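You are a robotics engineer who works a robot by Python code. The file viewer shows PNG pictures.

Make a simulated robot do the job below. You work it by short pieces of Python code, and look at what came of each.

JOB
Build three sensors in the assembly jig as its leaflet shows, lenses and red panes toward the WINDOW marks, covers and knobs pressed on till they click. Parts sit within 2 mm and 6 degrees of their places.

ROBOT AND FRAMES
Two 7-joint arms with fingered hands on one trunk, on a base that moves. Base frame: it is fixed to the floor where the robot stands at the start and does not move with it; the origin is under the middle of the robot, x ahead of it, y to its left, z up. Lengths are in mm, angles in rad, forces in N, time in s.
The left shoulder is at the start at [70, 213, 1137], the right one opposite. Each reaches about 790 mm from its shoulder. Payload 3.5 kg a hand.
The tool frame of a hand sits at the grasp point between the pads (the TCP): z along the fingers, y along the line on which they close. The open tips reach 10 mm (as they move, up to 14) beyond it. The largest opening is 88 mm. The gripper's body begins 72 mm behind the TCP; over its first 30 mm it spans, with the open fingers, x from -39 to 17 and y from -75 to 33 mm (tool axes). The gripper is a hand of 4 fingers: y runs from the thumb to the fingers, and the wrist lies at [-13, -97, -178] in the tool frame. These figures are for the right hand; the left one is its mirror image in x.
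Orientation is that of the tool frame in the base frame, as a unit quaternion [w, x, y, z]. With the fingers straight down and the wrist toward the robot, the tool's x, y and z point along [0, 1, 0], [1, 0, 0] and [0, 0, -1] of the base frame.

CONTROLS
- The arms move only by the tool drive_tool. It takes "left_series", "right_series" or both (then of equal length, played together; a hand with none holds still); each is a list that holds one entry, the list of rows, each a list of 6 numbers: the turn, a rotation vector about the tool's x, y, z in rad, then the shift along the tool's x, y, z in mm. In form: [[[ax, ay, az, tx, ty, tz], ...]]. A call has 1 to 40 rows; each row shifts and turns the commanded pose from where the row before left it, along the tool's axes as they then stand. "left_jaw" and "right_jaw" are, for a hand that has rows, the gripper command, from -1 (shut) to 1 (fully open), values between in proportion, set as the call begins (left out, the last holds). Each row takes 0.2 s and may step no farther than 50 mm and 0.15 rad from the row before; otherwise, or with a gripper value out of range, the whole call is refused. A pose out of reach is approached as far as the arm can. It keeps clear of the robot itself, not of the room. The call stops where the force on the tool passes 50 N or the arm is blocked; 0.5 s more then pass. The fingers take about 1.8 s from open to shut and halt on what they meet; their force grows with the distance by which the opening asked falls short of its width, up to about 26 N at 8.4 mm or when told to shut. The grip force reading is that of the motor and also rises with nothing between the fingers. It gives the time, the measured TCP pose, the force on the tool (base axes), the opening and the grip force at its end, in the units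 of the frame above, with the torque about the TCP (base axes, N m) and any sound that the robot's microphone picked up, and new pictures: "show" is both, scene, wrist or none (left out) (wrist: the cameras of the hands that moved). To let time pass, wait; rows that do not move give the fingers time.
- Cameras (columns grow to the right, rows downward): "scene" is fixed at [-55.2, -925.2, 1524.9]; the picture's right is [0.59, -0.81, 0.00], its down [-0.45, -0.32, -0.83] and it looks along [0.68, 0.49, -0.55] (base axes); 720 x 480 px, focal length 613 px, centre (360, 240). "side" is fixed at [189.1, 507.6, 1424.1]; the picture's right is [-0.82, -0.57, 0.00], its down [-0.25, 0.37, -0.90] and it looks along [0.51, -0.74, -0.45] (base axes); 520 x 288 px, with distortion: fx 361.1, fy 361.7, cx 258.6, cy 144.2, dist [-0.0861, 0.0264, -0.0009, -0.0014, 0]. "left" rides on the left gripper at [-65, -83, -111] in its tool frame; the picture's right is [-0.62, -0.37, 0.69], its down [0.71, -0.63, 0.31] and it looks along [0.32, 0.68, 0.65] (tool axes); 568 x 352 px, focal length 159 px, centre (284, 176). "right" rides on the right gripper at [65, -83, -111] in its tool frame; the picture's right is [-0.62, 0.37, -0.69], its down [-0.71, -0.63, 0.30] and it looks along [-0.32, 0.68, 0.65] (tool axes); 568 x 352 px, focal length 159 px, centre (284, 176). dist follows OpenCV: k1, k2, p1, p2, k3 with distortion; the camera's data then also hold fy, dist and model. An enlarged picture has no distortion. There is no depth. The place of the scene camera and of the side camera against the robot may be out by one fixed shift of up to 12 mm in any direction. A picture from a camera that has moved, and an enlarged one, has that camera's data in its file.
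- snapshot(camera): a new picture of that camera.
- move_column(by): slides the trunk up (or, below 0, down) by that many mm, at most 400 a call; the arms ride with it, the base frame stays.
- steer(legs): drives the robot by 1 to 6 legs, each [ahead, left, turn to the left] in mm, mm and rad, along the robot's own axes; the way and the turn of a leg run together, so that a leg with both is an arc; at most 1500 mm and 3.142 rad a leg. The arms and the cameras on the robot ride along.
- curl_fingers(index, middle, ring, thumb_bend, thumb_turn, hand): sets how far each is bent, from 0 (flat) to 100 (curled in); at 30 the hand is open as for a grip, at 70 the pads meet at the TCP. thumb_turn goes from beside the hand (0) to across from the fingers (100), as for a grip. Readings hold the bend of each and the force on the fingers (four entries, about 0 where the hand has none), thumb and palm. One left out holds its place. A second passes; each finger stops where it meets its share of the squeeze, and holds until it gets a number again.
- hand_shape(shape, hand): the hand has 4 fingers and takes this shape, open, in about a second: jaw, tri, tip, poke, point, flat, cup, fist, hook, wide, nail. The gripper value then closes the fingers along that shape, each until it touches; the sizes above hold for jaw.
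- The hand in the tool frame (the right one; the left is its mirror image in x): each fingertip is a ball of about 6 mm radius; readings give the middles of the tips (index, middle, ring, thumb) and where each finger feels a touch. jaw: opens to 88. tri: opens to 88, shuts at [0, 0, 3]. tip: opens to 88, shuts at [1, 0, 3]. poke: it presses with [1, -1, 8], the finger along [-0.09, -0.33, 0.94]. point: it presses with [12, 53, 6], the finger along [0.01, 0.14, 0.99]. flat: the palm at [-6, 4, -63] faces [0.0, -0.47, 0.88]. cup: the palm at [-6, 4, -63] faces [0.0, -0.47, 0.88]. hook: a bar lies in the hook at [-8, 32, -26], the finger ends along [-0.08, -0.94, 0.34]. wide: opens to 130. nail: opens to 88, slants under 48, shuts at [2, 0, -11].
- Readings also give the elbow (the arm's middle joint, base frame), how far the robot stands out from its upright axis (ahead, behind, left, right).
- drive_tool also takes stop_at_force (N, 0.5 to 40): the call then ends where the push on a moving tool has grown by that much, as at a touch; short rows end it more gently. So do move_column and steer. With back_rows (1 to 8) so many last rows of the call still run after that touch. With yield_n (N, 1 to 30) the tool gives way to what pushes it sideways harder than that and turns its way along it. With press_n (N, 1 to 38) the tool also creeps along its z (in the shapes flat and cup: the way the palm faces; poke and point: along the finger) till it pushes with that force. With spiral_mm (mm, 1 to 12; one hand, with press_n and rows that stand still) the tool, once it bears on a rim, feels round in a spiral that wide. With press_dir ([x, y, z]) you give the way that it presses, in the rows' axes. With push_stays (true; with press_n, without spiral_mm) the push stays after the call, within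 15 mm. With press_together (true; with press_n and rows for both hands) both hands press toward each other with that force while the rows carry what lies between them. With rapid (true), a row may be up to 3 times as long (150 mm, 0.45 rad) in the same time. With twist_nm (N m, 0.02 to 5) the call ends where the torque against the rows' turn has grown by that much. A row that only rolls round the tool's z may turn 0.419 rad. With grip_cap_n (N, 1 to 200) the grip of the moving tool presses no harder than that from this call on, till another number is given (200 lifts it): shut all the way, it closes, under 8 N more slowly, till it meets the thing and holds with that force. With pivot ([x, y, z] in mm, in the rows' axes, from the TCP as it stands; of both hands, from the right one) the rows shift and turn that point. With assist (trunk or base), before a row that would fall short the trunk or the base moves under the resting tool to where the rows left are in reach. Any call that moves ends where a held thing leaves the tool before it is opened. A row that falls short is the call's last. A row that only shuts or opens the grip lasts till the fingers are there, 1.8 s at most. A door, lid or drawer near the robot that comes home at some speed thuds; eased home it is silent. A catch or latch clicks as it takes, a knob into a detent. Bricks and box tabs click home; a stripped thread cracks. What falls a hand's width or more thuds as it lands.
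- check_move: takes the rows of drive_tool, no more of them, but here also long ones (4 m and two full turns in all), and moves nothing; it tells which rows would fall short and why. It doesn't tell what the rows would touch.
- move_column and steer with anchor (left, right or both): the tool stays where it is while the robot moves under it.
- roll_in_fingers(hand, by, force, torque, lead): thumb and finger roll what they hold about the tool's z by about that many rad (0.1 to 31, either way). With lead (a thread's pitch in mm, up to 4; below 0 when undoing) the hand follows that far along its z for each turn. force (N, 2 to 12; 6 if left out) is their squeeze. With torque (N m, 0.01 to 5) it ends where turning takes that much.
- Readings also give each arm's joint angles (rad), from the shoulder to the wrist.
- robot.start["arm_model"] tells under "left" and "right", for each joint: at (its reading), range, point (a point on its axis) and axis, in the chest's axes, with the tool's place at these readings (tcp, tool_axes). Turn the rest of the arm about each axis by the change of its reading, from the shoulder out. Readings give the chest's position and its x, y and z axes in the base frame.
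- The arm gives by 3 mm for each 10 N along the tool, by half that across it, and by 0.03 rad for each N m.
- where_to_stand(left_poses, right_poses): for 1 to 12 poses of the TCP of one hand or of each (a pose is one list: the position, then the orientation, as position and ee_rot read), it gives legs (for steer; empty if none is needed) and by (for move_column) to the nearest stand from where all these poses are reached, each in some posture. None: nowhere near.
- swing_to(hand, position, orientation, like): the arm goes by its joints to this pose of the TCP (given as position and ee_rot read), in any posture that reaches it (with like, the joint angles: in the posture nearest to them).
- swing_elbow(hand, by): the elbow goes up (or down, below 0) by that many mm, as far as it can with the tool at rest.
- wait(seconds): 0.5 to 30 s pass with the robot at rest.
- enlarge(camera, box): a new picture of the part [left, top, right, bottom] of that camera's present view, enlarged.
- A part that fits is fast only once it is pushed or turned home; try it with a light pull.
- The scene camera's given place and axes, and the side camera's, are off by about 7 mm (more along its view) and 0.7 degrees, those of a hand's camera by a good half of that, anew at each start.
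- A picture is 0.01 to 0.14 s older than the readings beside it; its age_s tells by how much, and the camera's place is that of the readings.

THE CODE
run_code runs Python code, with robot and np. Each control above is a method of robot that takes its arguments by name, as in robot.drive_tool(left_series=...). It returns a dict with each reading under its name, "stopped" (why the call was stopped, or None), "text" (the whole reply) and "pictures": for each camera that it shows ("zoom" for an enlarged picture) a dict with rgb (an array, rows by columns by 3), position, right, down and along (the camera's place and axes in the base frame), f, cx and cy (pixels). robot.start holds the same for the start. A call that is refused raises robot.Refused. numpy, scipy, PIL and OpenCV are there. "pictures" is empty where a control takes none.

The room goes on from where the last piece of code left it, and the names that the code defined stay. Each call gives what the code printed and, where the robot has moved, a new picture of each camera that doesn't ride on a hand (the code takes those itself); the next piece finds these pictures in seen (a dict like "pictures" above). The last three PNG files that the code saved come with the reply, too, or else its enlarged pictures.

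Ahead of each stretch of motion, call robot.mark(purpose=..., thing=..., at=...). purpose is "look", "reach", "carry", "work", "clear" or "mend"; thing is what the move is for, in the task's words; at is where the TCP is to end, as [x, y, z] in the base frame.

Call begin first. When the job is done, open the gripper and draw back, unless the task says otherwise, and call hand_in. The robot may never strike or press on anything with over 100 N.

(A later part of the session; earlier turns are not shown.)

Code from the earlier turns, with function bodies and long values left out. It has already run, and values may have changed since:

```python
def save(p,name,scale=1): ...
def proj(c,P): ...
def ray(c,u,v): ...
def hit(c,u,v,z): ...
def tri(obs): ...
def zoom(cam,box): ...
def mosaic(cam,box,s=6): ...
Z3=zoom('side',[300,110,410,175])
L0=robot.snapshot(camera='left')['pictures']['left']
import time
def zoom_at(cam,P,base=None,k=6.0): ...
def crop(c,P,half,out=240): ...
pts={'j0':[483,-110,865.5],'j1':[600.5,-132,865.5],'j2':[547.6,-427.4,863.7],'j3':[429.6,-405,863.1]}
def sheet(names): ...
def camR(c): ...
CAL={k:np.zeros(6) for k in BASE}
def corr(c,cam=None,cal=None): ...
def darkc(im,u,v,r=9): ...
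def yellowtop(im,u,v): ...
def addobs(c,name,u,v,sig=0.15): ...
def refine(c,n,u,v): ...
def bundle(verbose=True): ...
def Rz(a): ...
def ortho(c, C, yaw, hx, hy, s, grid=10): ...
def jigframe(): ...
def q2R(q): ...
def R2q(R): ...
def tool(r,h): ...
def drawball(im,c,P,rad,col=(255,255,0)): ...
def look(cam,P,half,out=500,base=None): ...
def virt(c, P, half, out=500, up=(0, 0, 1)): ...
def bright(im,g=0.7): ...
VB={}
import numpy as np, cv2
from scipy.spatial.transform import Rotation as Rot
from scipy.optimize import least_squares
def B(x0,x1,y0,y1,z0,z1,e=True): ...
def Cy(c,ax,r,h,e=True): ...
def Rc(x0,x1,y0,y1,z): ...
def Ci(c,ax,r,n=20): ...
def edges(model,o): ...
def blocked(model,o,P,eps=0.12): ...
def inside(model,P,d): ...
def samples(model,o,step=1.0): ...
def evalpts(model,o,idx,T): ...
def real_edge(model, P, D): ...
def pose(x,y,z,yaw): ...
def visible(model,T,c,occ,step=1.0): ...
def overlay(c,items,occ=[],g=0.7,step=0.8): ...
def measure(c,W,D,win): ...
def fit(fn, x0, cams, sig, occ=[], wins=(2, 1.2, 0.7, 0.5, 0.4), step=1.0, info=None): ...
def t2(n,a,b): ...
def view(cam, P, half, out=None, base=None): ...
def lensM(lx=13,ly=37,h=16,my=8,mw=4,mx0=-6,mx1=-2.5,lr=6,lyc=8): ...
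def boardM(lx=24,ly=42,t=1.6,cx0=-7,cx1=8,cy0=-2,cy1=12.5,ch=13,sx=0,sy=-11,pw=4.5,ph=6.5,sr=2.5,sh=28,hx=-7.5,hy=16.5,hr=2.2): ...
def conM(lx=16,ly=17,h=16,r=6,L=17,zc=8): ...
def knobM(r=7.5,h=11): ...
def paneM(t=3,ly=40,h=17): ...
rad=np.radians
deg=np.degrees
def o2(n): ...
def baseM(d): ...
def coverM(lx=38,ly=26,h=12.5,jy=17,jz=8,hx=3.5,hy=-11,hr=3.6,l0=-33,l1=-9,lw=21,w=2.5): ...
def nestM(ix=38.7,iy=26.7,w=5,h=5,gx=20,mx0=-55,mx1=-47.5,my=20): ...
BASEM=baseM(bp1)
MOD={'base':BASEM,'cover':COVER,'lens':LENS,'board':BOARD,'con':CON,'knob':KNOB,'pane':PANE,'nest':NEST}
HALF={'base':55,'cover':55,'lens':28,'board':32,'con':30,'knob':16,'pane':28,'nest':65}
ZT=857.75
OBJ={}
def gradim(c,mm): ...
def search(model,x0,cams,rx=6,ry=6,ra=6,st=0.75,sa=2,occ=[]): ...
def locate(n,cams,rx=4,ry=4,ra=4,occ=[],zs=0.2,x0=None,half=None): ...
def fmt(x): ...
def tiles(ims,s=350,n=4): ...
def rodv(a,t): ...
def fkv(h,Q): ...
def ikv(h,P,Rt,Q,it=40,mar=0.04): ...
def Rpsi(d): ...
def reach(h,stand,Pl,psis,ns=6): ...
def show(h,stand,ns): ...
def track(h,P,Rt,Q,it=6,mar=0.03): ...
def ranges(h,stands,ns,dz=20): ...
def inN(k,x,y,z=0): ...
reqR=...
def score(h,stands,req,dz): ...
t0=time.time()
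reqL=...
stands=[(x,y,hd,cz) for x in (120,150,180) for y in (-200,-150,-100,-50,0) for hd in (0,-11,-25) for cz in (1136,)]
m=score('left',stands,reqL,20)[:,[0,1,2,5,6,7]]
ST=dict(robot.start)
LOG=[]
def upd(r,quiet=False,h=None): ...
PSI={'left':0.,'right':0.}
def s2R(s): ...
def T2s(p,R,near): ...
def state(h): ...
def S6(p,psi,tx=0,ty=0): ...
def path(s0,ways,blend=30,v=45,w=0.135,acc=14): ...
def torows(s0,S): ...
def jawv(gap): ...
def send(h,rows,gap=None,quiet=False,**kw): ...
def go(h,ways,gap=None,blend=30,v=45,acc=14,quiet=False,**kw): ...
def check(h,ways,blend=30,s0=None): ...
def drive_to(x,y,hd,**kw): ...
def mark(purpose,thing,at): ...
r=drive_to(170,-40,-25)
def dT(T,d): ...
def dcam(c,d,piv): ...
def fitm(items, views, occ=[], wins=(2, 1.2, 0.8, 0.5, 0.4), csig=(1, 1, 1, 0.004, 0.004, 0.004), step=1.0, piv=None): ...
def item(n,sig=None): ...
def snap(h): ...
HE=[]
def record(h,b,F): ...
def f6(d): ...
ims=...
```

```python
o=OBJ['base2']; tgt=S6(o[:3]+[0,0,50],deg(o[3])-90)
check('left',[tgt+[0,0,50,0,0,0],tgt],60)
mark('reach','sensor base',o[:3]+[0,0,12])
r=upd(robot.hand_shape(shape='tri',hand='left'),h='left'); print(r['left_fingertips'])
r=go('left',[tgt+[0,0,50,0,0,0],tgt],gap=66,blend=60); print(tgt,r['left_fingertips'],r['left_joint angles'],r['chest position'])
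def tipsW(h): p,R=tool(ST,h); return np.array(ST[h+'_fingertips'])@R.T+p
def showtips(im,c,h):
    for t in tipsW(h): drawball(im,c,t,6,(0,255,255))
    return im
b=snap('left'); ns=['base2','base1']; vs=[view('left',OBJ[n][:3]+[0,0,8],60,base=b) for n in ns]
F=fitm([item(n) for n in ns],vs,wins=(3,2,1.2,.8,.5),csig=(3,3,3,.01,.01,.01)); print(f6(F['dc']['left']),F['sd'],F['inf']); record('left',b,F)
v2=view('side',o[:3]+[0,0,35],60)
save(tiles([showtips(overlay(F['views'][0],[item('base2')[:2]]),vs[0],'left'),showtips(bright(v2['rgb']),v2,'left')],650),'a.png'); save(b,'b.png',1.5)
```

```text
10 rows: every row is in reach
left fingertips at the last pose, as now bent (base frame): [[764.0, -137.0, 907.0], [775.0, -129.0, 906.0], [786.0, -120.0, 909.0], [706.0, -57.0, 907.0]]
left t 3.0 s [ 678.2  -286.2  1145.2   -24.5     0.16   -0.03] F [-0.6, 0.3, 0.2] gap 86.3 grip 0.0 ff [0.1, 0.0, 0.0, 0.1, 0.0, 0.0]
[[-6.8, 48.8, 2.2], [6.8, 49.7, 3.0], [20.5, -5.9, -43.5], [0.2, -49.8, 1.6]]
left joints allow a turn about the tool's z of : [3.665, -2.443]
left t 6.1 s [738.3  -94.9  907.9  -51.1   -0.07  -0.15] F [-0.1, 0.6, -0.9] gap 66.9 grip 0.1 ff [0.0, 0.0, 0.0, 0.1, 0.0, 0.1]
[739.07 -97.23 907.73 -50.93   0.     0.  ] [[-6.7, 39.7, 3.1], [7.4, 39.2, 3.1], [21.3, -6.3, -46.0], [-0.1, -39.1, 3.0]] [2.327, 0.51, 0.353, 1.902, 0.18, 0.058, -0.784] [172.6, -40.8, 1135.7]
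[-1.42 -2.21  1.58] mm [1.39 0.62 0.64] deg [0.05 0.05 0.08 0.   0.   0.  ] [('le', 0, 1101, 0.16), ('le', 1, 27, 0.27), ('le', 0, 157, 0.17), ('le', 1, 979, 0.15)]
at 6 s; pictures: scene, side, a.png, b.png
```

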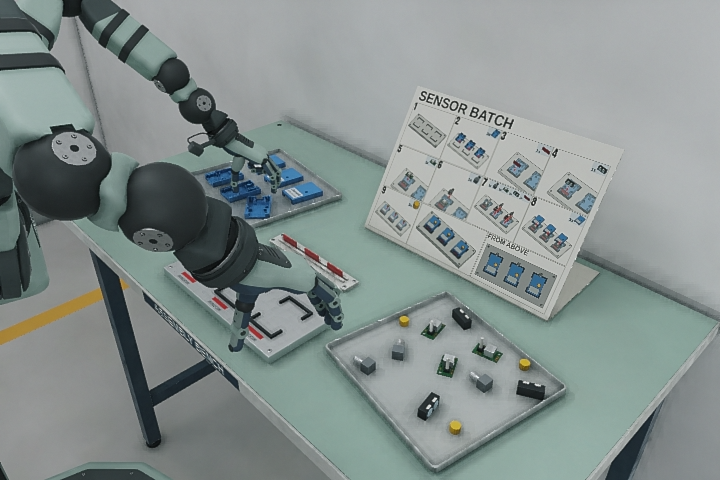

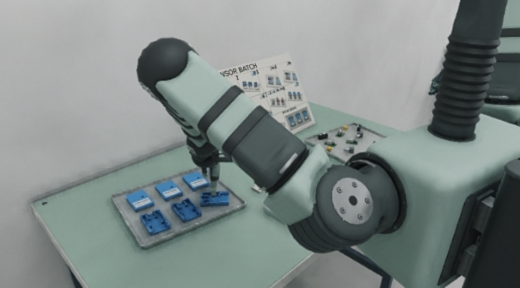

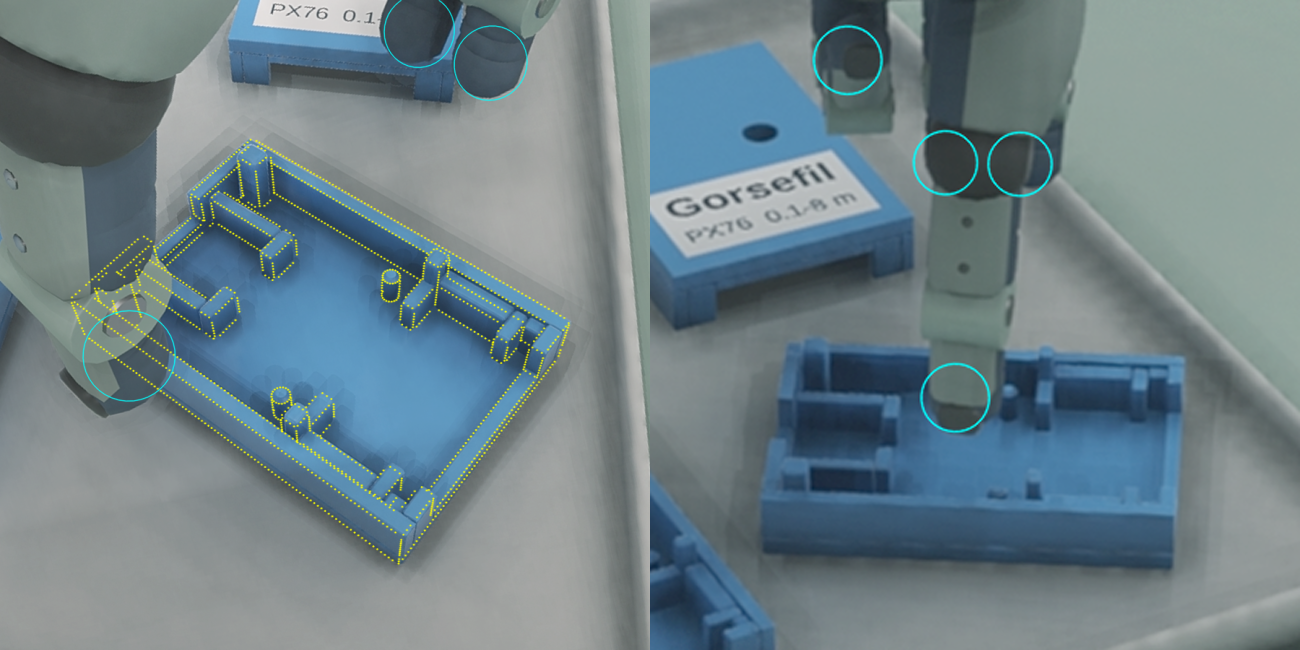

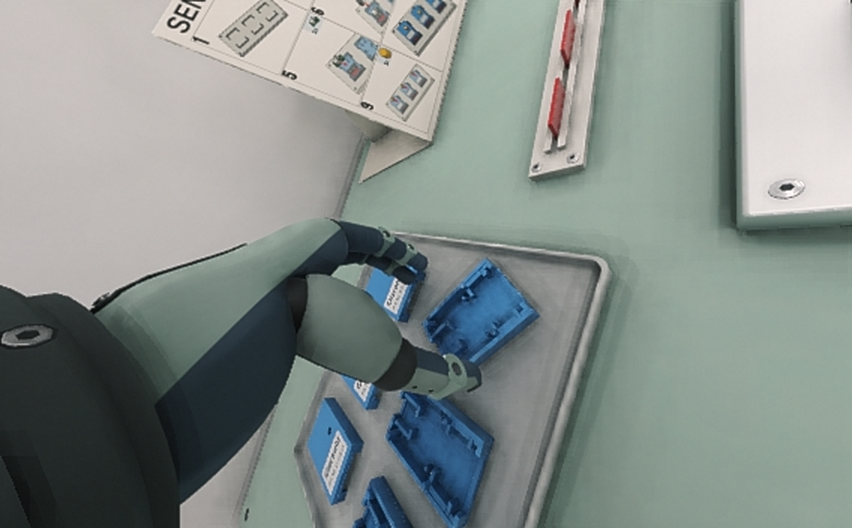

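```python
VIEWS=[]
def findpts(h,b,ns,show=True,R=5):
    out={}; ims=[]; bc=corr(b,h); H,W=b['rgb'].shape[:2]
    for n in ns:
        P=pts[n]; u,v=proj(bc,P)
        if not(3<u<W-3 and 3<v<H-3 and (P-bc['position'])@bc['along']>0): continue
        z=corr(zoom_at(h,P,bc),h); c=virt(z,P,10,160); g=cv2.GaussianBlur(c['rgb'].astype(np.float32).mean(2),(0,0),1)
        s=5 if n[0]!='h' else 11; dog=cv2.GaussianBlur(g,(0,0),s)-cv2.GaussianBlur(g,(0,0),2.5*s); Y,X=np.mgrid[:160,:160]; dog[(X-80)**2+(Y-80)**2>(8*R)**2]=99
        v,u=np.unravel_index(dog.argmin(),dog.shape); 
        if dog.min()>-8: ims.append(c['rgb']//2); continue
        u,v=darkc(c['rgb'],u,v,19 if n[0]!='h' else 36); q=c['Hm']@[u,v,1]; q=q[:2]/q[2]
        out[n]=np.array([(q[0]-z['cx'])/z['f'],(q[1]-z['cy'])/z['f']]); im=c['rgb'].copy(); cv2.drawMarker(im,(int(round(u)),int(round(v))),(255,0,0),0,10); cv2.putText(im,n,(3,12),0,.45,(255,255,0)); ims.append(im)
    return out,ims
def ptview(h,b,ns=None,add=True):
    o,ims=findpts(h,b,ns or [n for n in pts if n[0] in 'jrh']); V=dict(h=h,R=camR(b),p=np.array(b['position'],float),obs=o,tcp=np.array(ST[h+'_position']),Rt=tool(ST,h)[1])
    if add: VIEWS.append(V)
    return V,ims
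def solveview(V):
    def res(d):
        c=CAL[V['h']]; Rn=Rot.from_rotvec(d[3:]).as_matrix(); R=Rn@V['R']@Rot.from_rotvec(c[:3]).as_matrix(); p=V['tcp']+Rn@(V['p']+V['R']@c[3:]-V['tcp'])+d[:3]
        q=np.array([R.T@(pts[n]-p) for n in V['obs']]); xy=np.array(list(V['obs'].values()))
        return np.r_[((q[:,:2]-xy*q[:,2:])/0.15).ravel(),d/[3,3,3,.01,.01,.01]]
    s=least_squares(res,np.zeros(6),x_scale=[1,1,1,.003,.003,.003],loss='soft_l1'); return s.x,s.fun[:-6]*0.15
V,ims=ptview('left',b); save(tiles(ims,160,8),'a.png'); d,e=solveview(V); print(list(V['obs']),f6(d),e)
for n in ['base2','base1','cover0']:
    x,i,vs=locate(n,[view('left',OBJ[n][:3]+[0,0,8],60,base=b)],6,6,2,zs=3); print(n,x[:3]-OBJ[n][:3],deg(x[3]-OBJ[n][3]),i)
```

```text
['j1', 'r2', 'r3', 'h0', 'h2'] [-0.98 -1.19  0.63] mm [ 0.01  0.1  -0.04] deg [-0.05 -0.15  0.09  0.01  0.13  0.02  0.02 -0.1  -5.07  3.26]
base2 [ 0.94  1.44 -0.08] -0.02738085759585329 [('left', 1096, 0.09)]
base1 [ 0.   -1.28 -0.34] -0.03670015742445056 [('left', 1052, 0.07)]
cover0 [ 0.98  1.36 -0.37] 0.1400906650843332 [('left', 570, 0.06)]
at 6 s; pictures: a.png
```

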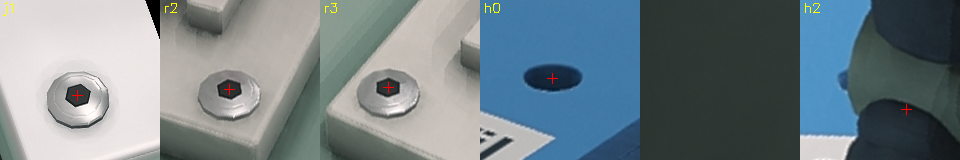

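```python
VIEWS[-1]['obs'].pop('h2')
ims=[]
for n in ['base0','base1','base2','lens0','lens1','lens2','board0','board1','board2','con0','con1','con2']:
    k=n[:-1]; cams=[VB[int(n[-1]),c] for c in ['left','side']] if k=='base' else ['scene',corr(Z3)]
    x,i,vs=locate(n,cams,4,4,4,zs=.1,x0=np.r_[OBJ[n][:2],ZT,OBJ[n][3]]); print(n,fmt(x),np.round(x[:3]-OBJ[n][:3],2),i); OBJ[n]=x
    ims.append(overlay(vs[0],[item(n)[:2]],step=1.5))
save(tiles(ims,230,6),'a.png')
ns=['base2','base1','cover0']; vs=[view('left',OBJ[n][:3]+[0,0,8],60,base=b) for n in ns]
F=fitm([item(n) for n in ns],vs,wins=(3,2,1.2,.8,.5),csig=(3,3,3,.01,.01,.01)); print(f6(F['dc']['left']),F['sd'],F['inf']); HE.pop(); record('left',b,F)
```

```text
base0 [795.63  64.35 857.93] -21.4 [ 0.05 -0.03 -0.01] [('left', 1158, 0.09), ('side', 1099, 0.09)]
base1 [767.39 -15.85 857.92] -19.4 [-1.02 -2.73  0.14] [('left', 1177, 0.09), ('side', 1084, 0.08)]
base2 [739.08 -97.26 857.75] 39.1 [ 0.01 -0.03  0.03] [('left', 1182, 0.09), ('side', 1107, 0.08)]
lens0 [ 474.06 -670.55  857.75] 89.8 [ 0.06  0.01 -0.01] [('scene', 296, 0.06), ('side', 179, 0.11)]
lens1 [ 667.2  -620.8   857.81] 150.5 [-0.07 -0.03  0.02] [('scene', 216, 0.15), ('side', 172, 0.17)]
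lens2 [ 585.77 -774.33  857.61] 197.4 [-0.18  0.    0.18] [('scene', 216, 0.15), ('side', 242, 0.13)]
board0 [ 565.35 -650.86  857.59] -74.0 [ 0.08  0.03 -0.02] [('scene', 387, 0.07), ('side', 279, 0.13)]
board1 [ 624.16 -592.42  857.65] -89.1 [ 0.05  0.02 -0.03] [('scene', 363, 0.07), ('side', 243, 0.1)]
board2 [ 626.7  -687.49  857.72] 181.2 [ 0.03  0.04 -0.09] [('scene', 392, 0.07), ('side', 253, 0.2)]
con0 [ 539.28 -579.02  857.69] 22.1 [-0.1  -0.05 -0.01] [('scene', 146, 0.05), ('side', 114, 0.21)]
con1 [ 488.31 -557.87  857.77] 83.6 [-0.06  0.03  0.01] [('scene', 159, 0.14), ('side', 140, 0.14)]
con2 [ 558.84 -714.93  857.79] 74.9 [-0.21  0.07 -0.08] [('scene', 158, 0.11), ('side', 126, 0.16)]
[-0.99 -1.56  0.3 ] mm [0.16 0.08 0.03] deg [0.03 0.03 0.05 0.   0.   0.  ] [('le', 0, 1102, 0.1), ('le', 1, 29, 0.14), ('le', 0, 181, 0.12), ('le', 1, 1063, 0.1), ('le', 2, 172, 0.05), ('le', 1, 32, 0.12), ('le', 2, 570, 0.03)]
at 6 s; pictures: a.png
```

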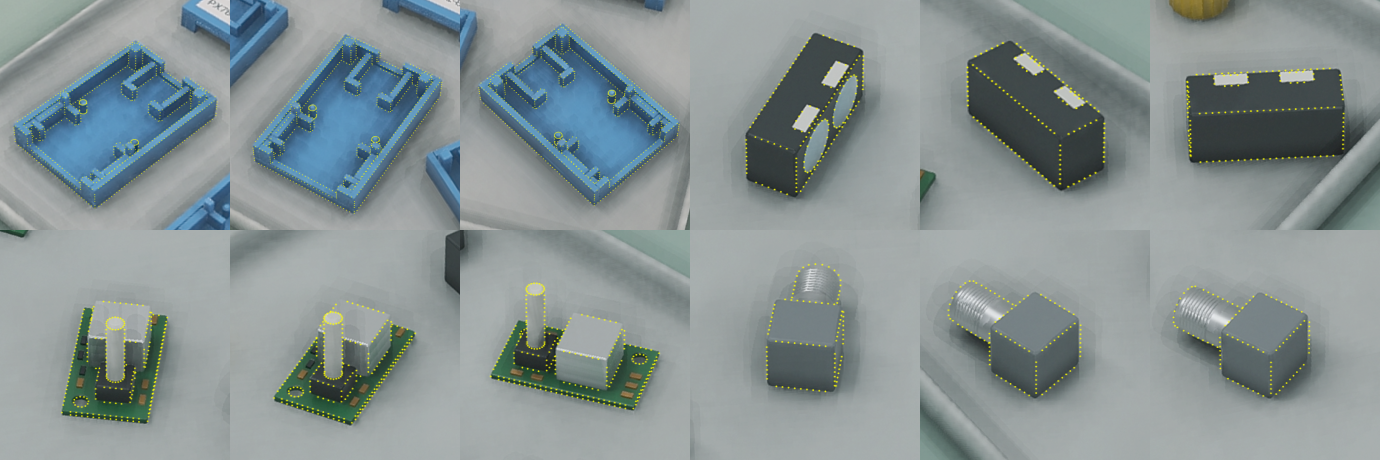

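```python
OFF={'left':F['dc']['left'].copy(),'right':np.zeros(6)}
def toolV(h): return dT(tool(ST,h),OFF[h])
def stateV(h): return T2s(*toolV(h),PSI[h])
def goV(h,ways,**kw):
    d=state(h)-stateV(h); return go(h,[np.array(w)+d for w in ways],**kw)
def grip(h,cap,gap=0,n=1,**kw):
    r=robot.drive_tool(**{h+'_series':[[[0]*6]*n],h+'_jaw':jawv(gap)},grip_cap_n=cap,**kw); upd(r,h=h); print('tips',r[h+'_fingertips']); return r
o=OBJ['base2']; g=S6(o[:3]+[0,0,11.5],deg(o[3])-90)
r=goV('left',[g],stop_at_force=5); print(stateV('left')-g)
if not r['stopped']: r=grip('left',10)
def fingers(h):
    p,R=toolV(h); M=[]
    for i,t in enumerate(np.array(ST[h+'_fingertips'])):
        if t[2]<-25: continue
        s=-1 if i==3 else 1
        M+=[('caps',t,t+[0,s*4,-18],7.5),('caps',t+[0,s*4,-18],t+[0,s*8,-45],10.5)]
    return (M,(p,R))
b=snap('left'); ns=['base2','base1','cover0']; vs=[view('left',OBJ[n][:3]+[0,0,8],60,base=b) for n in ns]; v2=view('side',o[:3]+[0,0,10],60); v3=view('scene',o[:3]+[0,0,10],60)
F=fitm([item('base2',(1,1,1,.02,.02,.03)),item('base1'),item('cover0')],vs+[v2,v3],occ=[fingers('left')],csig=(2,2,2,.005,.005,.005)); print(f6(F['dc']['left']),F['inf']); record('left',b,F)
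def fT(T,near=0):
    R=T[1]; return '%s yaw %.2f tilt %s'%(np.round(T[0],2),deg(np.arctan2(R[1,0],R[0,0])),np.round(deg(R[:2,2]),2))
OFF['left']=F['dc']['left']; print(fT(F['T'][0])); p,R=toolV('left'); print('in hand',R.T@(F['T'][0][0]-p))
save(tiles([showtips(overlay(F['views'][i],[(BASEM,F['T'][0])],[fingers('left')]),(vs+[v2,v3])[i],'left') for i in (0,3,4)],500),'a.png')
```

```text
left joints allow a turn about the tool's z of : [3.665, -4.712]
left t 8.0 s [738.  -96.9 869.2 -51.1   0.    0. ] F [-0.4, 0.1, 0.0] gap 66.9 grip 0.1 ff [0.0, 0.0, 0.1, 0.1, 0.0, 0.0]
[-2.07 -1.2   0.24 -0.13  0.16  0.08]
left_mean force : [0.02, -0.01, 0.08]
left_touch : [[-7.3, 22.6, 2.6], [8.3, 24.2, 2.8], None, [0.7, -28.6, 3.2]]
right_mean force : [0.05, -0.01, -0.15]
left joints allow a turn about the tool's z of : [3.665, -4.712]
left t 9.3 s [737.7 -96.7 869.3 -51.1   0.    0. ] F [-0.1, -0.5, 0.5] gap 47.8 grip 10.4 ff [2.9, 2.0, 0.0, 0.0, 4.9, 0.0]
tips [[-7.9, 27.8, 3.1], [7.4, 28.3, 3.3], [21.4, -6.2, -47.5], [0.5, -32.9, 2.8]]
[-1.01 -0.56 -0.59] mm [0.26 0.   0.03] deg [('le', 0, 605, 0.13), ('le', 1, 68, 0.12), ('le', 0, 4, 0.18), ('le', 1, 844, 0.09), ('le', 2, 488, 0.06), ('le', 1, 150, 0.05), ('le', 2, 568, 0.04), ('si', 0, 609, 0.15), ('si', 1, 220, 0.13), ('sc', 0, 620, 0.14), ('sc', 1, 439, 0.14)]
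[739.34 -97.36 856.81] yaw 38.75 tilt [ 1.23 -0.3 ]
in hand [ 1.97  1.79 11.9 ]
at 9 s; pictures: scene, side, a.png
```

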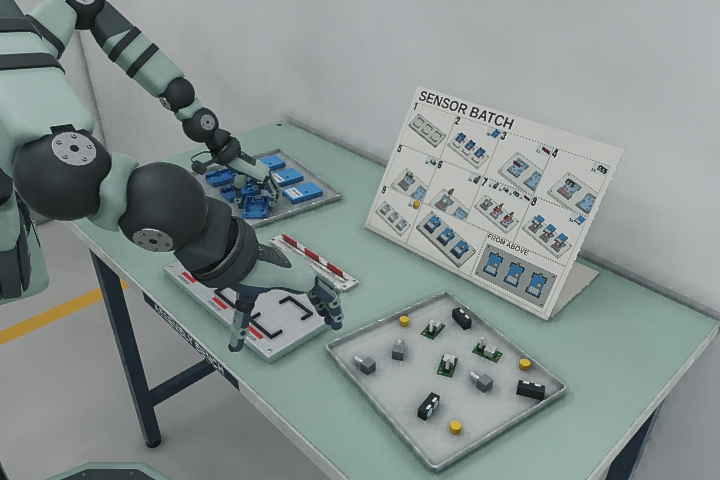

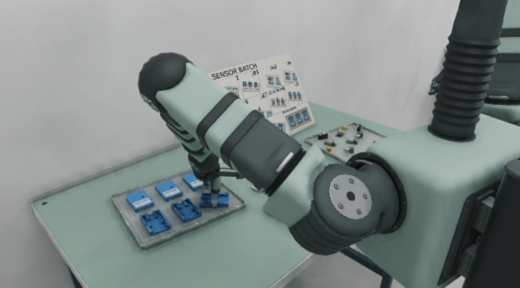

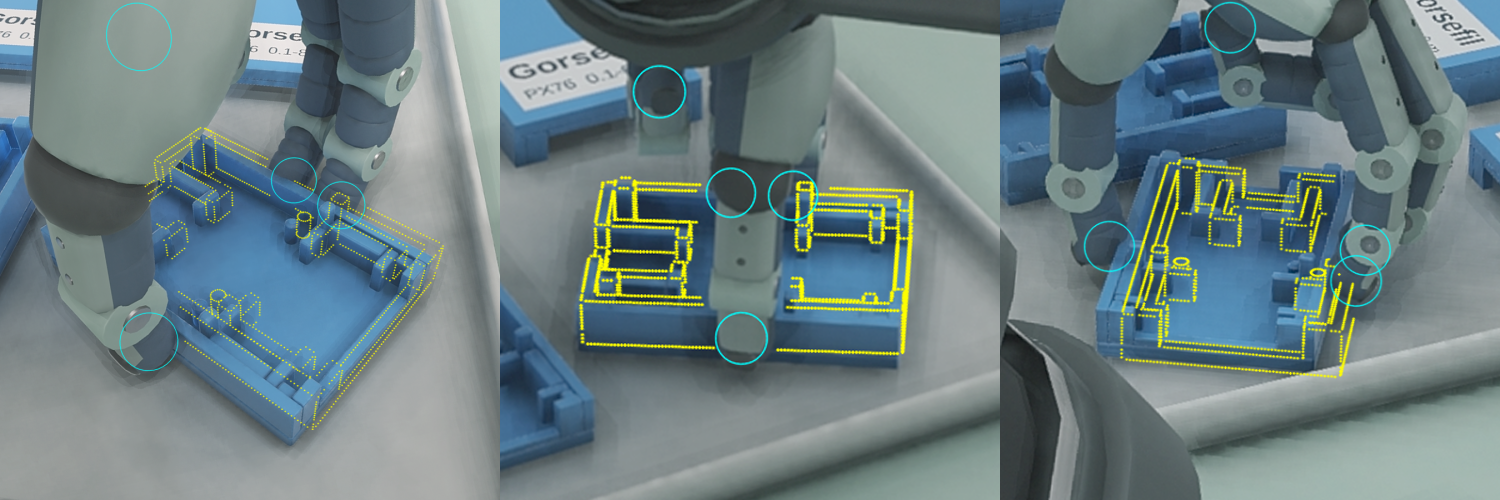

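```python
def T2x(T): return np.r_[T[0],np.arctan2(T[1][1,0],T[1][0,0])]
def searchT(model,T,views,occ,r=5,ra=4,st=0.6):
    x0=T2x(T); x=search(model,x0,views,r,r,ra,st=st,occ=occ); return (x[:3],Rz(x[3]-x0[3])@T[1])
T=searchT(BASEM,pose(*OBJ['base2']),[F['views'][i] for i in (0,3,4)],[fingers('left')],7,4)
F=fitm([[BASEM,T,(1,1,1,.02,.02,.03)],item('base1'),item('cover0')],vs+[v2,v3],occ=[fingers('left')],wins=(1.5,1,.6,.4),csig=(2,2,2,.005,.005,.005)); print(f6(F['dc']['left']),F['inf']); HE.pop(); record('left',b,F)
OFF['left']=F['dc']['left']; print(fT(F['T'][0])); p,R=toolV('left'); HELD={'left':(R.T@(F['T'][0][0]-p),R.T@F['T'][0][1])}; print('in hand',HELD['left'])
save(tiles([showtips(overlay(F['views'][i],[(BASEM,F['T'][0])],[fingers('left')]),F['views'][i],'left') for i in (0,3,4)],500),'a.png')
def toolfor(h,T,near):
    # tool state that puts the held part at pose T
    t,Rh=HELD[h]; R=T[1]@Rh.T; return T2s(T[0]-R@t,R,near)
def heldT(h): p,R=toolV(h); return (p+R@HELD[h][0],R@HELD[h][1])
up=lambda z: np.array([0,0,z,0,0,0.])
t=toolfor('left',pose(*OBJ['nest2']),-100); print(t)
check('left',[state('left')+up(55),t+up(45),t+up(12)],30)
```

```text
[-1.4  -0.43 -0.62] mm [ 0.28 -0.03 -0.05] deg [('le', 0, 809, 0.1), ('le', 1, 64, 0.16), ('le', 0, 10, 0.08), ('le', 1, 855, 0.14), ('le', 2, 489, 0.06), ('le', 1, 154, 0.14), ('le', 2, 568, 0.06), ('si', 0, 864, 0.13), ('si', 1, 220, 0.13), ('sc', 0, 943, 0.09), ('sc', 1, 427, 0.14)]
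[736.29 -93.02 857.92] yaw 37.38 tilt [-0.11  0.05]
in hand (array([ 2.53, -3.17, 10.77]), array([[ 1.  ,  0.03,  0.  ],
       [ 0.03, -1.  , -0.01],
       [ 0.  ,  0.01, -1.  ]]))
[ 489.26 -383.42  880.36  -99.22    0.28   -0.19]
13 rows: every row is in reach
left fingertips at the last pose, as now bent (base frame): [[480.0, -410.0, 889.0], [494.0, -412.0, 889.0], [513.0, -381.0, 939.0], [496.0, -351.0, 889.0]]
at 9 s; pictures: scene, side, a.png
```

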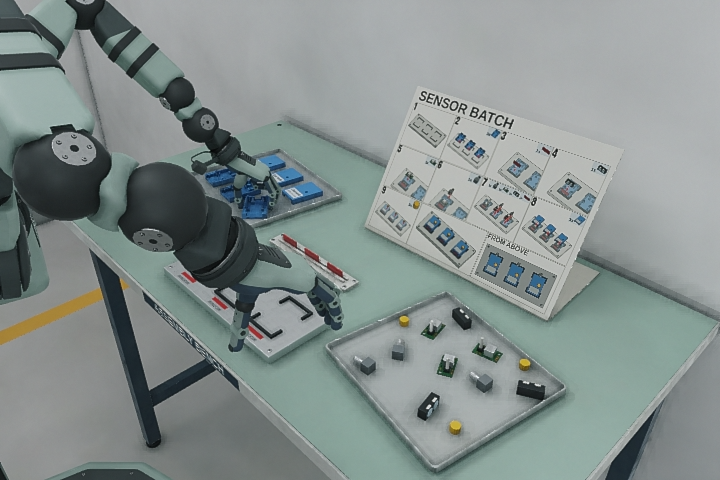

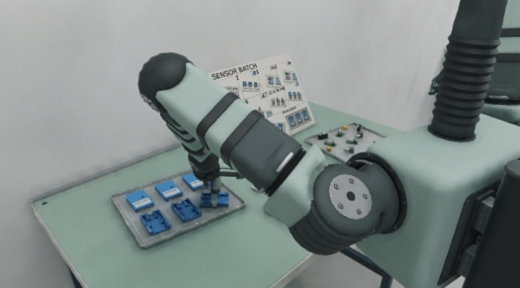

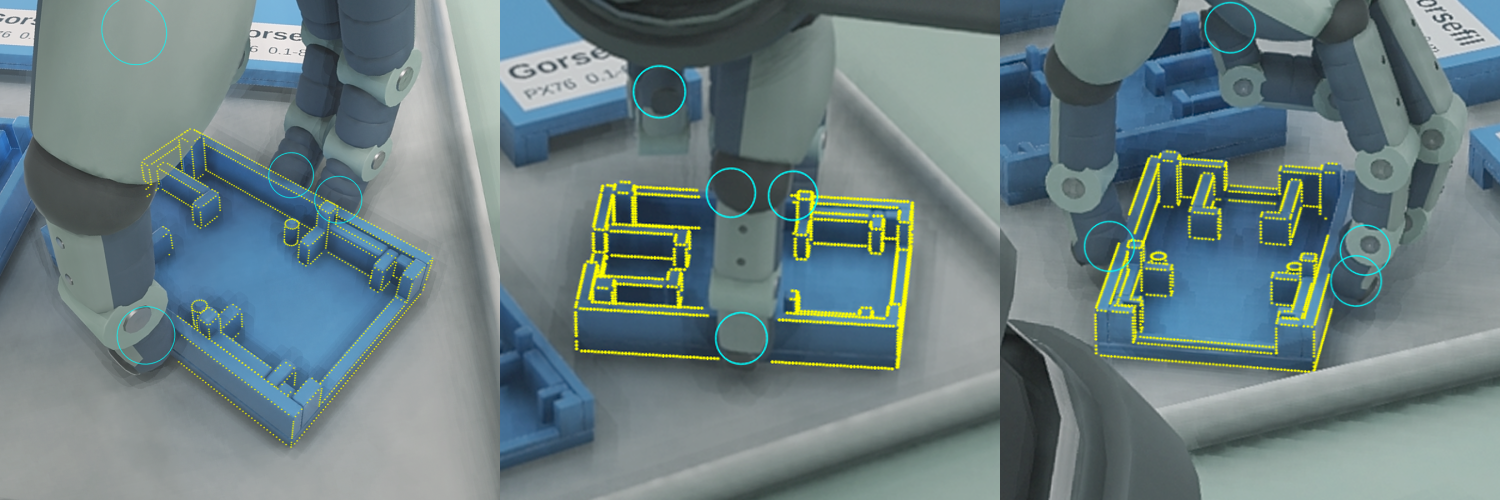

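```python
def measure_held(h,kind,statics,extra=(),half=None,rs=2.5,ra=3,others=(),sig=(1,1,1,.03,.03,.03),occ=[],fixedviews=(),size=500):
    b=snap(h); T=heldT(h); M=MOD[kind]; fg=[fingers(h)]+list(occ)
    vs=[view(h,T[0],half or HALF[kind]+12,base=b)]+[view(h,OBJ[n][:3],HALF[n[:-1]],base=b) for n in others]
    ex=[view(c,T[0],half or HALF[kind]+12) for c in extra]
    st_=[item(n) for n in list(statics)+list(others)]
    # coarse camera shift from the static things, then the held part
    d0=OFF[h].copy(); pv=np.array(ST[h+'_position']); v0=[dcam(v,d0,pv) for v in vs]; n0=statics[0]
    x=search(MOD[n0[:-1]],OBJ[n0],v0,3.5,3.5,0,st=.5,occ=fg+[(M,T)]); sh=OBJ[n0][:3]-x[:3]; d0[:3]+=sh; v0=[dcam(v,d0,pv) for v in vs]
    T=(T[0]+sh,T[1]); T=searchT(M,T,[v0[0]]+ex,fg,rs,0 if kind=='knob' else ra,.5)
    F=fitm([[M,T,sig]]+st_,v0+ex,occ=fg,wins=(1.5,1,.6,.4),csig=(1.5,1.5,1.5,.004,.004,.004),piv=pv+d0[:3])
    d=F['dc'][h]; OFF[h]=np.r_[d0[:3]+d[:3],(Rot.from_rotvec(d[3:])*Rot.from_rotvec(d0[3:])).as_rotvec()]
    F2=dict(dc={h:OFF[h]},piv={h:pv}); record(h,b,F2)
    p,R=toolV(h); Tn=F['T'][0]; old=HELD[h]; HELD[h]=(R.T@(Tn[0]-p),R.T@Tn[1])
    print('cam off',f6(OFF[h]),F['inf']); print('held',fT(Tn),'in hand',HELD[h][0],'change',HELD[h][0]-old[0],deg(Rot.from_matrix(HELD[h][1]@old[1].T).as_rotvec()),'sd',F['sd'][:3],deg(F['sd'][3:6]))
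    sh_=[F['views'][0]]+F['views'][len(vs):]
    save(tiles([overlay(v,[(M,Tn)]+[item(n)[:2] for n in statics],fg,step=1.0) for v in sh_],size if len(sh_)>1 else 700,3),'a.png')
    return F
def rel(T,x):
    R=Rz(x[3]); return (R.T@(T[0]-x[:3]),R.T@T[1])
mark('carry','sensor base',t)
r=goV('left',[stateV('left')+up(60),t+up(45),t+up(10)],blend=[35,30]); print(stateV('left')-t-up(10))
F=measure_held('left','base',['nest2'],others=['nest1']); print('rel',fT(rel(F['T'][0],OBJ['nest2'])))
```

```text
left_touch : [[-6.7, 23.6, 3.5], [7.1, 23.7, 2.6], None, [-0.2, -28.2, 2.0]]
left joints allow a turn about the tool's z of : [1.047, -0.524]
left t 13.0 s [ 493.9  -382.5   891.1   -98.95   -0.21    0.25] F [-0.5, 0.4, -0.3] gap 46.4 grip 10.3 ff [5.0, 4.2, 0.0, 0.0, 9.2, 0.1]
[ 3.24  0.49  0.12  0.23 -0.21  0.41]
cam off [-2.8  -1.91  0.32] mm [ 0.4   0.05 -0.03] deg [('le', 0, 817, 0.12), ('le', 1, 347, 0.06), ('le', 1, 28, 0.02), ('le', 2, 335, 0.1)]
held [ 493.92 -381.64  880.83] yaw -9.94 tilt [0.74 0.29] in hand [ 2.41 -3.15 10.58] change [-0.12  0.02 -0.19] [-0.24 -0.23 -0.5 ] sd [0.05 0.11 0.17] [0.18 0.16 0.07]
rel [ 1.78 -0.68 11.22] yaw 0.75 tilt [0.68 0.42]
at 13 s; pictures: scene, side, a.png
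```

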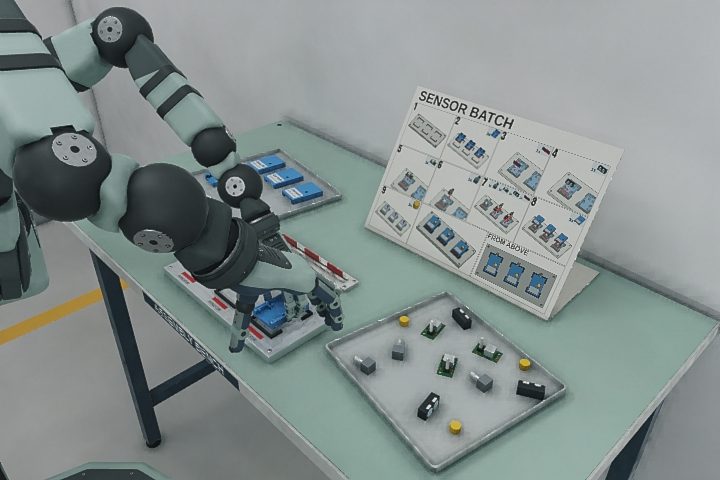

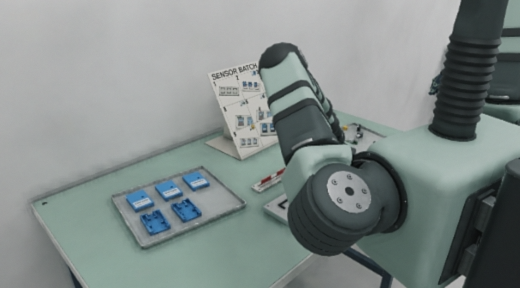

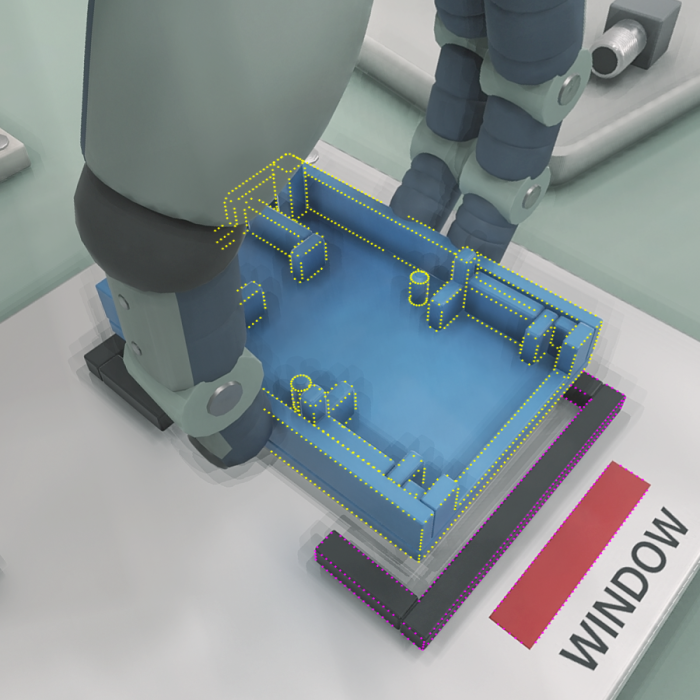

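```python
F=measure_held('left','base',['nest2'],others=['nest1'],extra=['right','scene']); print('rel',fT(rel(F['T'][0],OBJ['nest2'])))
t=toolfor('left',pose(*OBJ['nest2']),-100)
r=goV('left',[t+up(6.2)],acc=3); print(stateV('left')-t-up(6.2))
F=measure_held('left','base',['nest2'],others=['nest1'],extra=['right','scene']); print('rel',fT(rel(F['T'][0],OBJ['nest2'])))
```

```text
cam off [-2.8  -1.85  0.47] mm [ 0.3   0.08 -0.05] deg [('le', 0, 801, 0.1), ('le', 1, 377, 0.08), ('le', 1, 28, 0.02), ('le', 2, 333, 0.12), ('ri', 0, 799, 0.13), ('ri', 1, 351, 0.04), ('ri', 2, 101, 0.05), ('sc', 0, 609, 0.12), ('sc', 1, 421, 0.07), ('sc', 2, 40, 0.14)]
held [ 493.94 -381.59  880.98] yaw -9.94 tilt [0.81 0.47] in hand [ 2.44 -3.17 10.58] change [ 0.02 -0.02 -0.01] [-0.08 -0.03 -0.03] sd [0.03 0.03 0.04] [0.08 0.07 0.04]
rel [ 1.78 -0.63 11.37] yaw 0.75 tilt [0.71 0.61]
left_touch : [[-6.9, 23.9, 3.3], [7.2, 24.3, 3.0], None, [-0.3, -28.4, 3.3]]
left joints allow a turn about the tool's z of : [1.047, -0.524]
left t 14.0 s [ 490.1  -381.1   884.9   -99.87    0.27   -0.83] F [-0.5, 0.4, 0.5] gap 46.6 grip 10.1 ff [5.1, 4.3, 0.0, 0.1, 9.4, 0.0]
[-1.98  0.5  -0.96 -0.17  0.02 -0.26]
cam off [-2.58 -2.22  0.14] mm [ 0.25  0.01 -0.07] deg [('le', 0, 800, 0.11), ('le', 1, 365, 0.11), ('le', 1, 6, 0.04), ('le', 2, 330, 0.13), ('ri', 0, 763, 0.12), ('ri', 1, 343, 0.06), ('ri', 2, 64, 0.03), ('sc', 0, 631, 0.13), ('sc', 1, 398, 0.06), ('sc', 2, 23, 0.11)]
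held [ 491.23 -379.67  875.5 ] yaw -10.77 tilt [-0.52  0.1 ] in hand [ 2.9  -4.13  9.63] change [ 0.47 -0.96 -0.94] [-0.03  0.21 -0.12] sd [0.03 0.03 0.04] [0.08 0.07 0.05]
rel [-1.23  0.76  5.89] yaw -0.08 tilt [-0.53  0.  ]
at 14 s; pictures: scene, side, a.png
```

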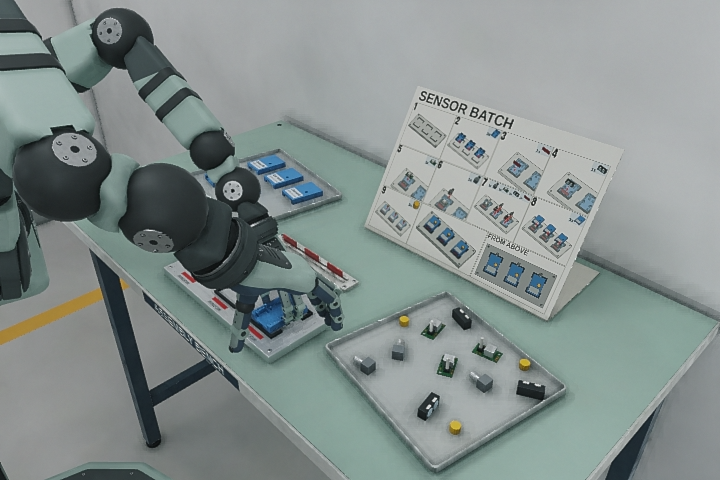

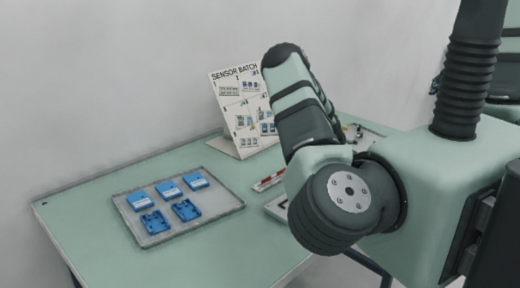

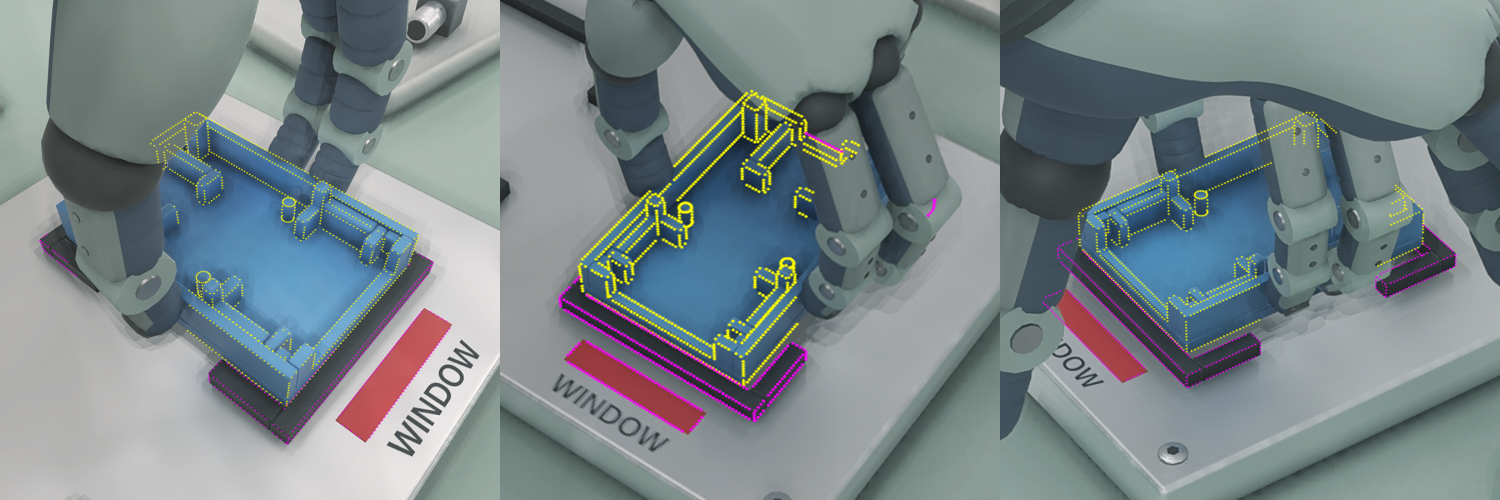

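```python
r=robot.snapshot(camera='left'); print(r.keys(), r['text'][:600])
for e in HE:
    if e['h']=='left':
        p,R=e['tool']; print(np.round(R.T@(e['p0']-p),2),np.round(deg(Rot.from_matrix(R.T@e['R0']@(HE[0]['tool'][1].T@HE[0]['R0']).T).as_rotvec()),2))
print([ (l['time_s'],l['left_joint angles'],l['chest position']) for l in LOG[-2:]])
r=upd(robot.wait(seconds=1.0),h='left'); print(r['left_joint angles'],r['chest position'])
F=measure_held('left','base',['nest2'],others=['nest1'],extra=['right']); print('rel',fT(rel(F['T'][0],OBJ['nest2'])))
import os; os.remove('a.png')
```

```text
dict_keys(['stopped', 'text', 'taken', 'pictures']) taken
[ -66.79  -84.36 -112.77] [0. 0. 0.]
[ -66.16  -83.02 -110.69] [ 0.07 -0.01 -0.24]
[ -64.97  -82.23 -110.8 ] [-0.08 -0.1  -0.28]
[ -65.1   -83.18 -110.92] [-0.13 -0.04 -0.13]
[ -65.1   -83.18 -110.92] [-0.13 -0.04 -0.13]
[ -64.95  -84.04 -111.68] [-0.16  0.03 -0.28]
[(13.0, [2.096, -0.234, 0.778, 1.552, 0.093, -0.136, -0.852], [173.0, -41.3, 1136.7]), (14.0, [2.1, -0.25, 0.773, 1.56, 0.098, -0.12, -0.862], [173.0, -41.3, 1136.7])]
left_mean force : [0.21, 0.17, -0.52]
left_touch : [[-6.2, 24.7, 3.1], [7.0, 24.1, 2.9], None, [0.0, -28.6, 3.2]]
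right_mean force : [0.03, 0.15, -0.28]
left t 15.0 s [ 490.4  -381.2   885.2   -99.87    0.27   -0.83] F [-0.1, -0.6, -0.7] gap 47.1 grip 10.2 ff [5.1, 4.7, 0.1, 0.1, 9.7, 0.0]
[2.1, -0.25, 0.773, 1.56, 0.098, -0.12, -0.862] [173.0, -41.3, 1136.7]
cam off [-2.57 -2.22  0.18] mm [ 0.25  0.03 -0.07] deg [('le', 0, 789, 0.12), ('le', 1, 368, 0.07), ('le', 1, 7, 0.02), ('le', 2, 330, 0.12), ('ri', 0, 779, 0.12), ('ri', 1, 341, 0.04), ('ri', 2, 79, 0.03)]
held [ 491.74 -379.94  875.75] yaw -11.31 tilt [-0.41  0.27] in hand [ 3.14 -4.    9.72] change [0.24 0.13 0.09] [-0.18 -0.06  0.53] sd [0.04 0.05 0.08] [0.13 0.11 0.06]
rel [-0.68  0.59  6.14] yaw -0.62 tilt [-0.45  0.19]
at 15 s; pictures: scene, side, 530_zoom.png, 531_zoom.png, 532_zoom.png
```

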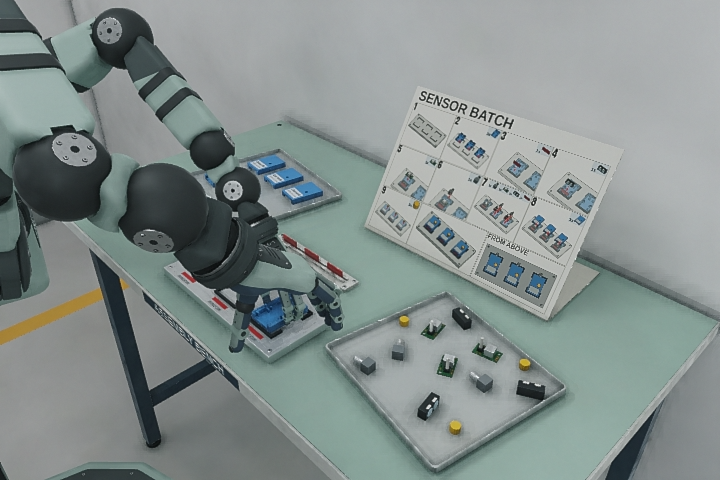

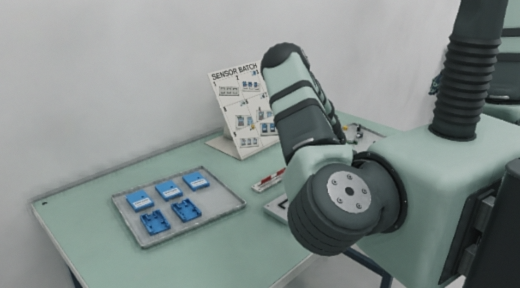

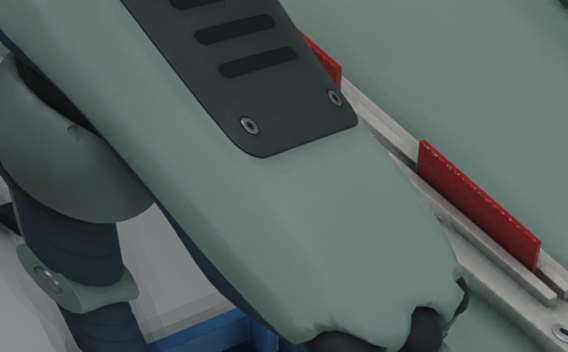

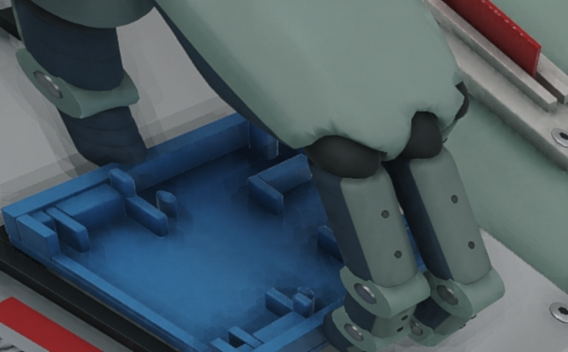

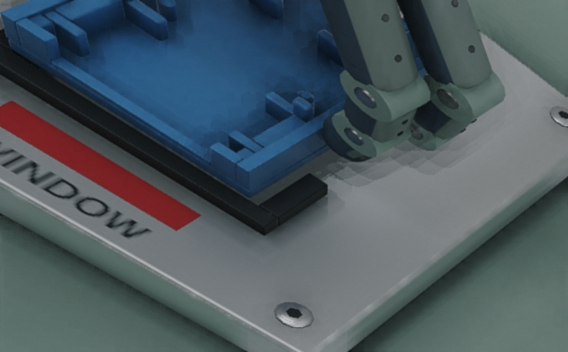

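```python
Rm_=Rot.from_matrix([e['tool'][1].T@e['R0'] for e in HE if e['h']=='left']+[tool(robot.start,'left')[1].T@camR(L0)]).mean().as_matrix(); print(np.round(Rm_,4).tolist())
Mx=np.diag([-1,1,1.]); MOUNT={'left':(np.array([-65.2,-83.1,-111.2]),Rm_),'right':(np.array([65.2,-83.1,-111.2]),Mx@Rm_@np.diag([1,-1,-1.])@np.diag([1,1,-1.]))}
print(np.round(MOUNT['right'][1],3).tolist(),np.linalg.det(MOUNT['right'][1]))
def tool_from_cam(h,p,R):
    c=CAL[h]; R0=R@Rot.from_rotvec(-c[:3]).as_matrix(); p0=p-R0@c[3:]; Rt=R0@MOUNT[h][1].T; return p0-Rt@MOUNT[h][0],Rt
for e in HE:
    if e['h']=='left':
        a=T2s(*tool_from_cam('left',e['p'],e['R']),-70); Rt=e['R0']@Rm_.T; c=T2s(e['p0']-Rt@MOUNT['left'][0],Rt,-70); d=T2s(*e['tool'],-70); print('V',a,'cam-V',c-a,'read-V',d-a)
print(HE[1]['tool'][1].T@HE[1]['R0'])
save(np.zeros((8,8,3),np.uint8),'a.png')
```

```text
[[-0.621, 0.714, 0.3234], [-0.3689, -0.6303, 0.6831], [0.6916, 0.3048, 0.6548]]
[[0.621, 0.714, -0.323], [-0.369, 0.63, 0.683], [0.692, -0.305, 0.655]] 1.0000000000000009
V [ 675.68 -287.59 1143.67  -24.68    0.21   -0.07] cam-V [ 1.07 -0.24  0.7  -0.01  0.11  0.16] read-V [ 2.92  0.89 -0.77  0.18  0.04  0.1 ]
V [736.49 -96.77 907.5  -51.03   0.23   0.  ] cam-V [ 0.99  1.56 -0.3  -0.02 -0.16 -0.08] read-V [ 1.81  1.87  0.4  -0.07 -0.3  -0.15]
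V [736.96 -97.57 868.2  -51.06   0.24   0.02] cam-V [ 1.4   0.43  0.63  0.05 -0.28  0.03] read-V [ 0.74  0.87  1.1  -0.04 -0.24 -0.02]
V [ 491.09 -384.48  891.19  -99.03    0.15    0.31] cam-V [ 2.8   1.91 -0.32  0.02 -0.4  -0.05] read-V [ 2.81  1.98 -0.09  0.08 -0.36 -0.06]
V [ 491.09 -384.42  891.34  -99.05    0.05    0.34] cam-V [ 2.8   1.85 -0.47  0.04 -0.3  -0.08] read-V [ 2.81  1.92 -0.24  0.1  -0.26 -0.09]
V [ 488.16 -382.53  885.73  -99.85    0.43   -0.87] cam-V [ 2.57  2.22 -0.15  0.07 -0.25 -0.01] read-V [ 1.94  1.43 -0.83 -0.02 -0.16  0.04]
V [ 488.38 -382.67  886.11  -99.84    0.4    -0.84] cam-V [ 2.57  2.22 -0.18  0.07 -0.25 -0.03] read-V [ 2.02  1.47 -0.91 -0.03 -0.13  0.01]
[[-0.62 -0.71 -0.32]
 [ 0.37 -0.63  0.68]
 [-0.69  0.3   0.65]]
at 15 s; pictures: a.png
```

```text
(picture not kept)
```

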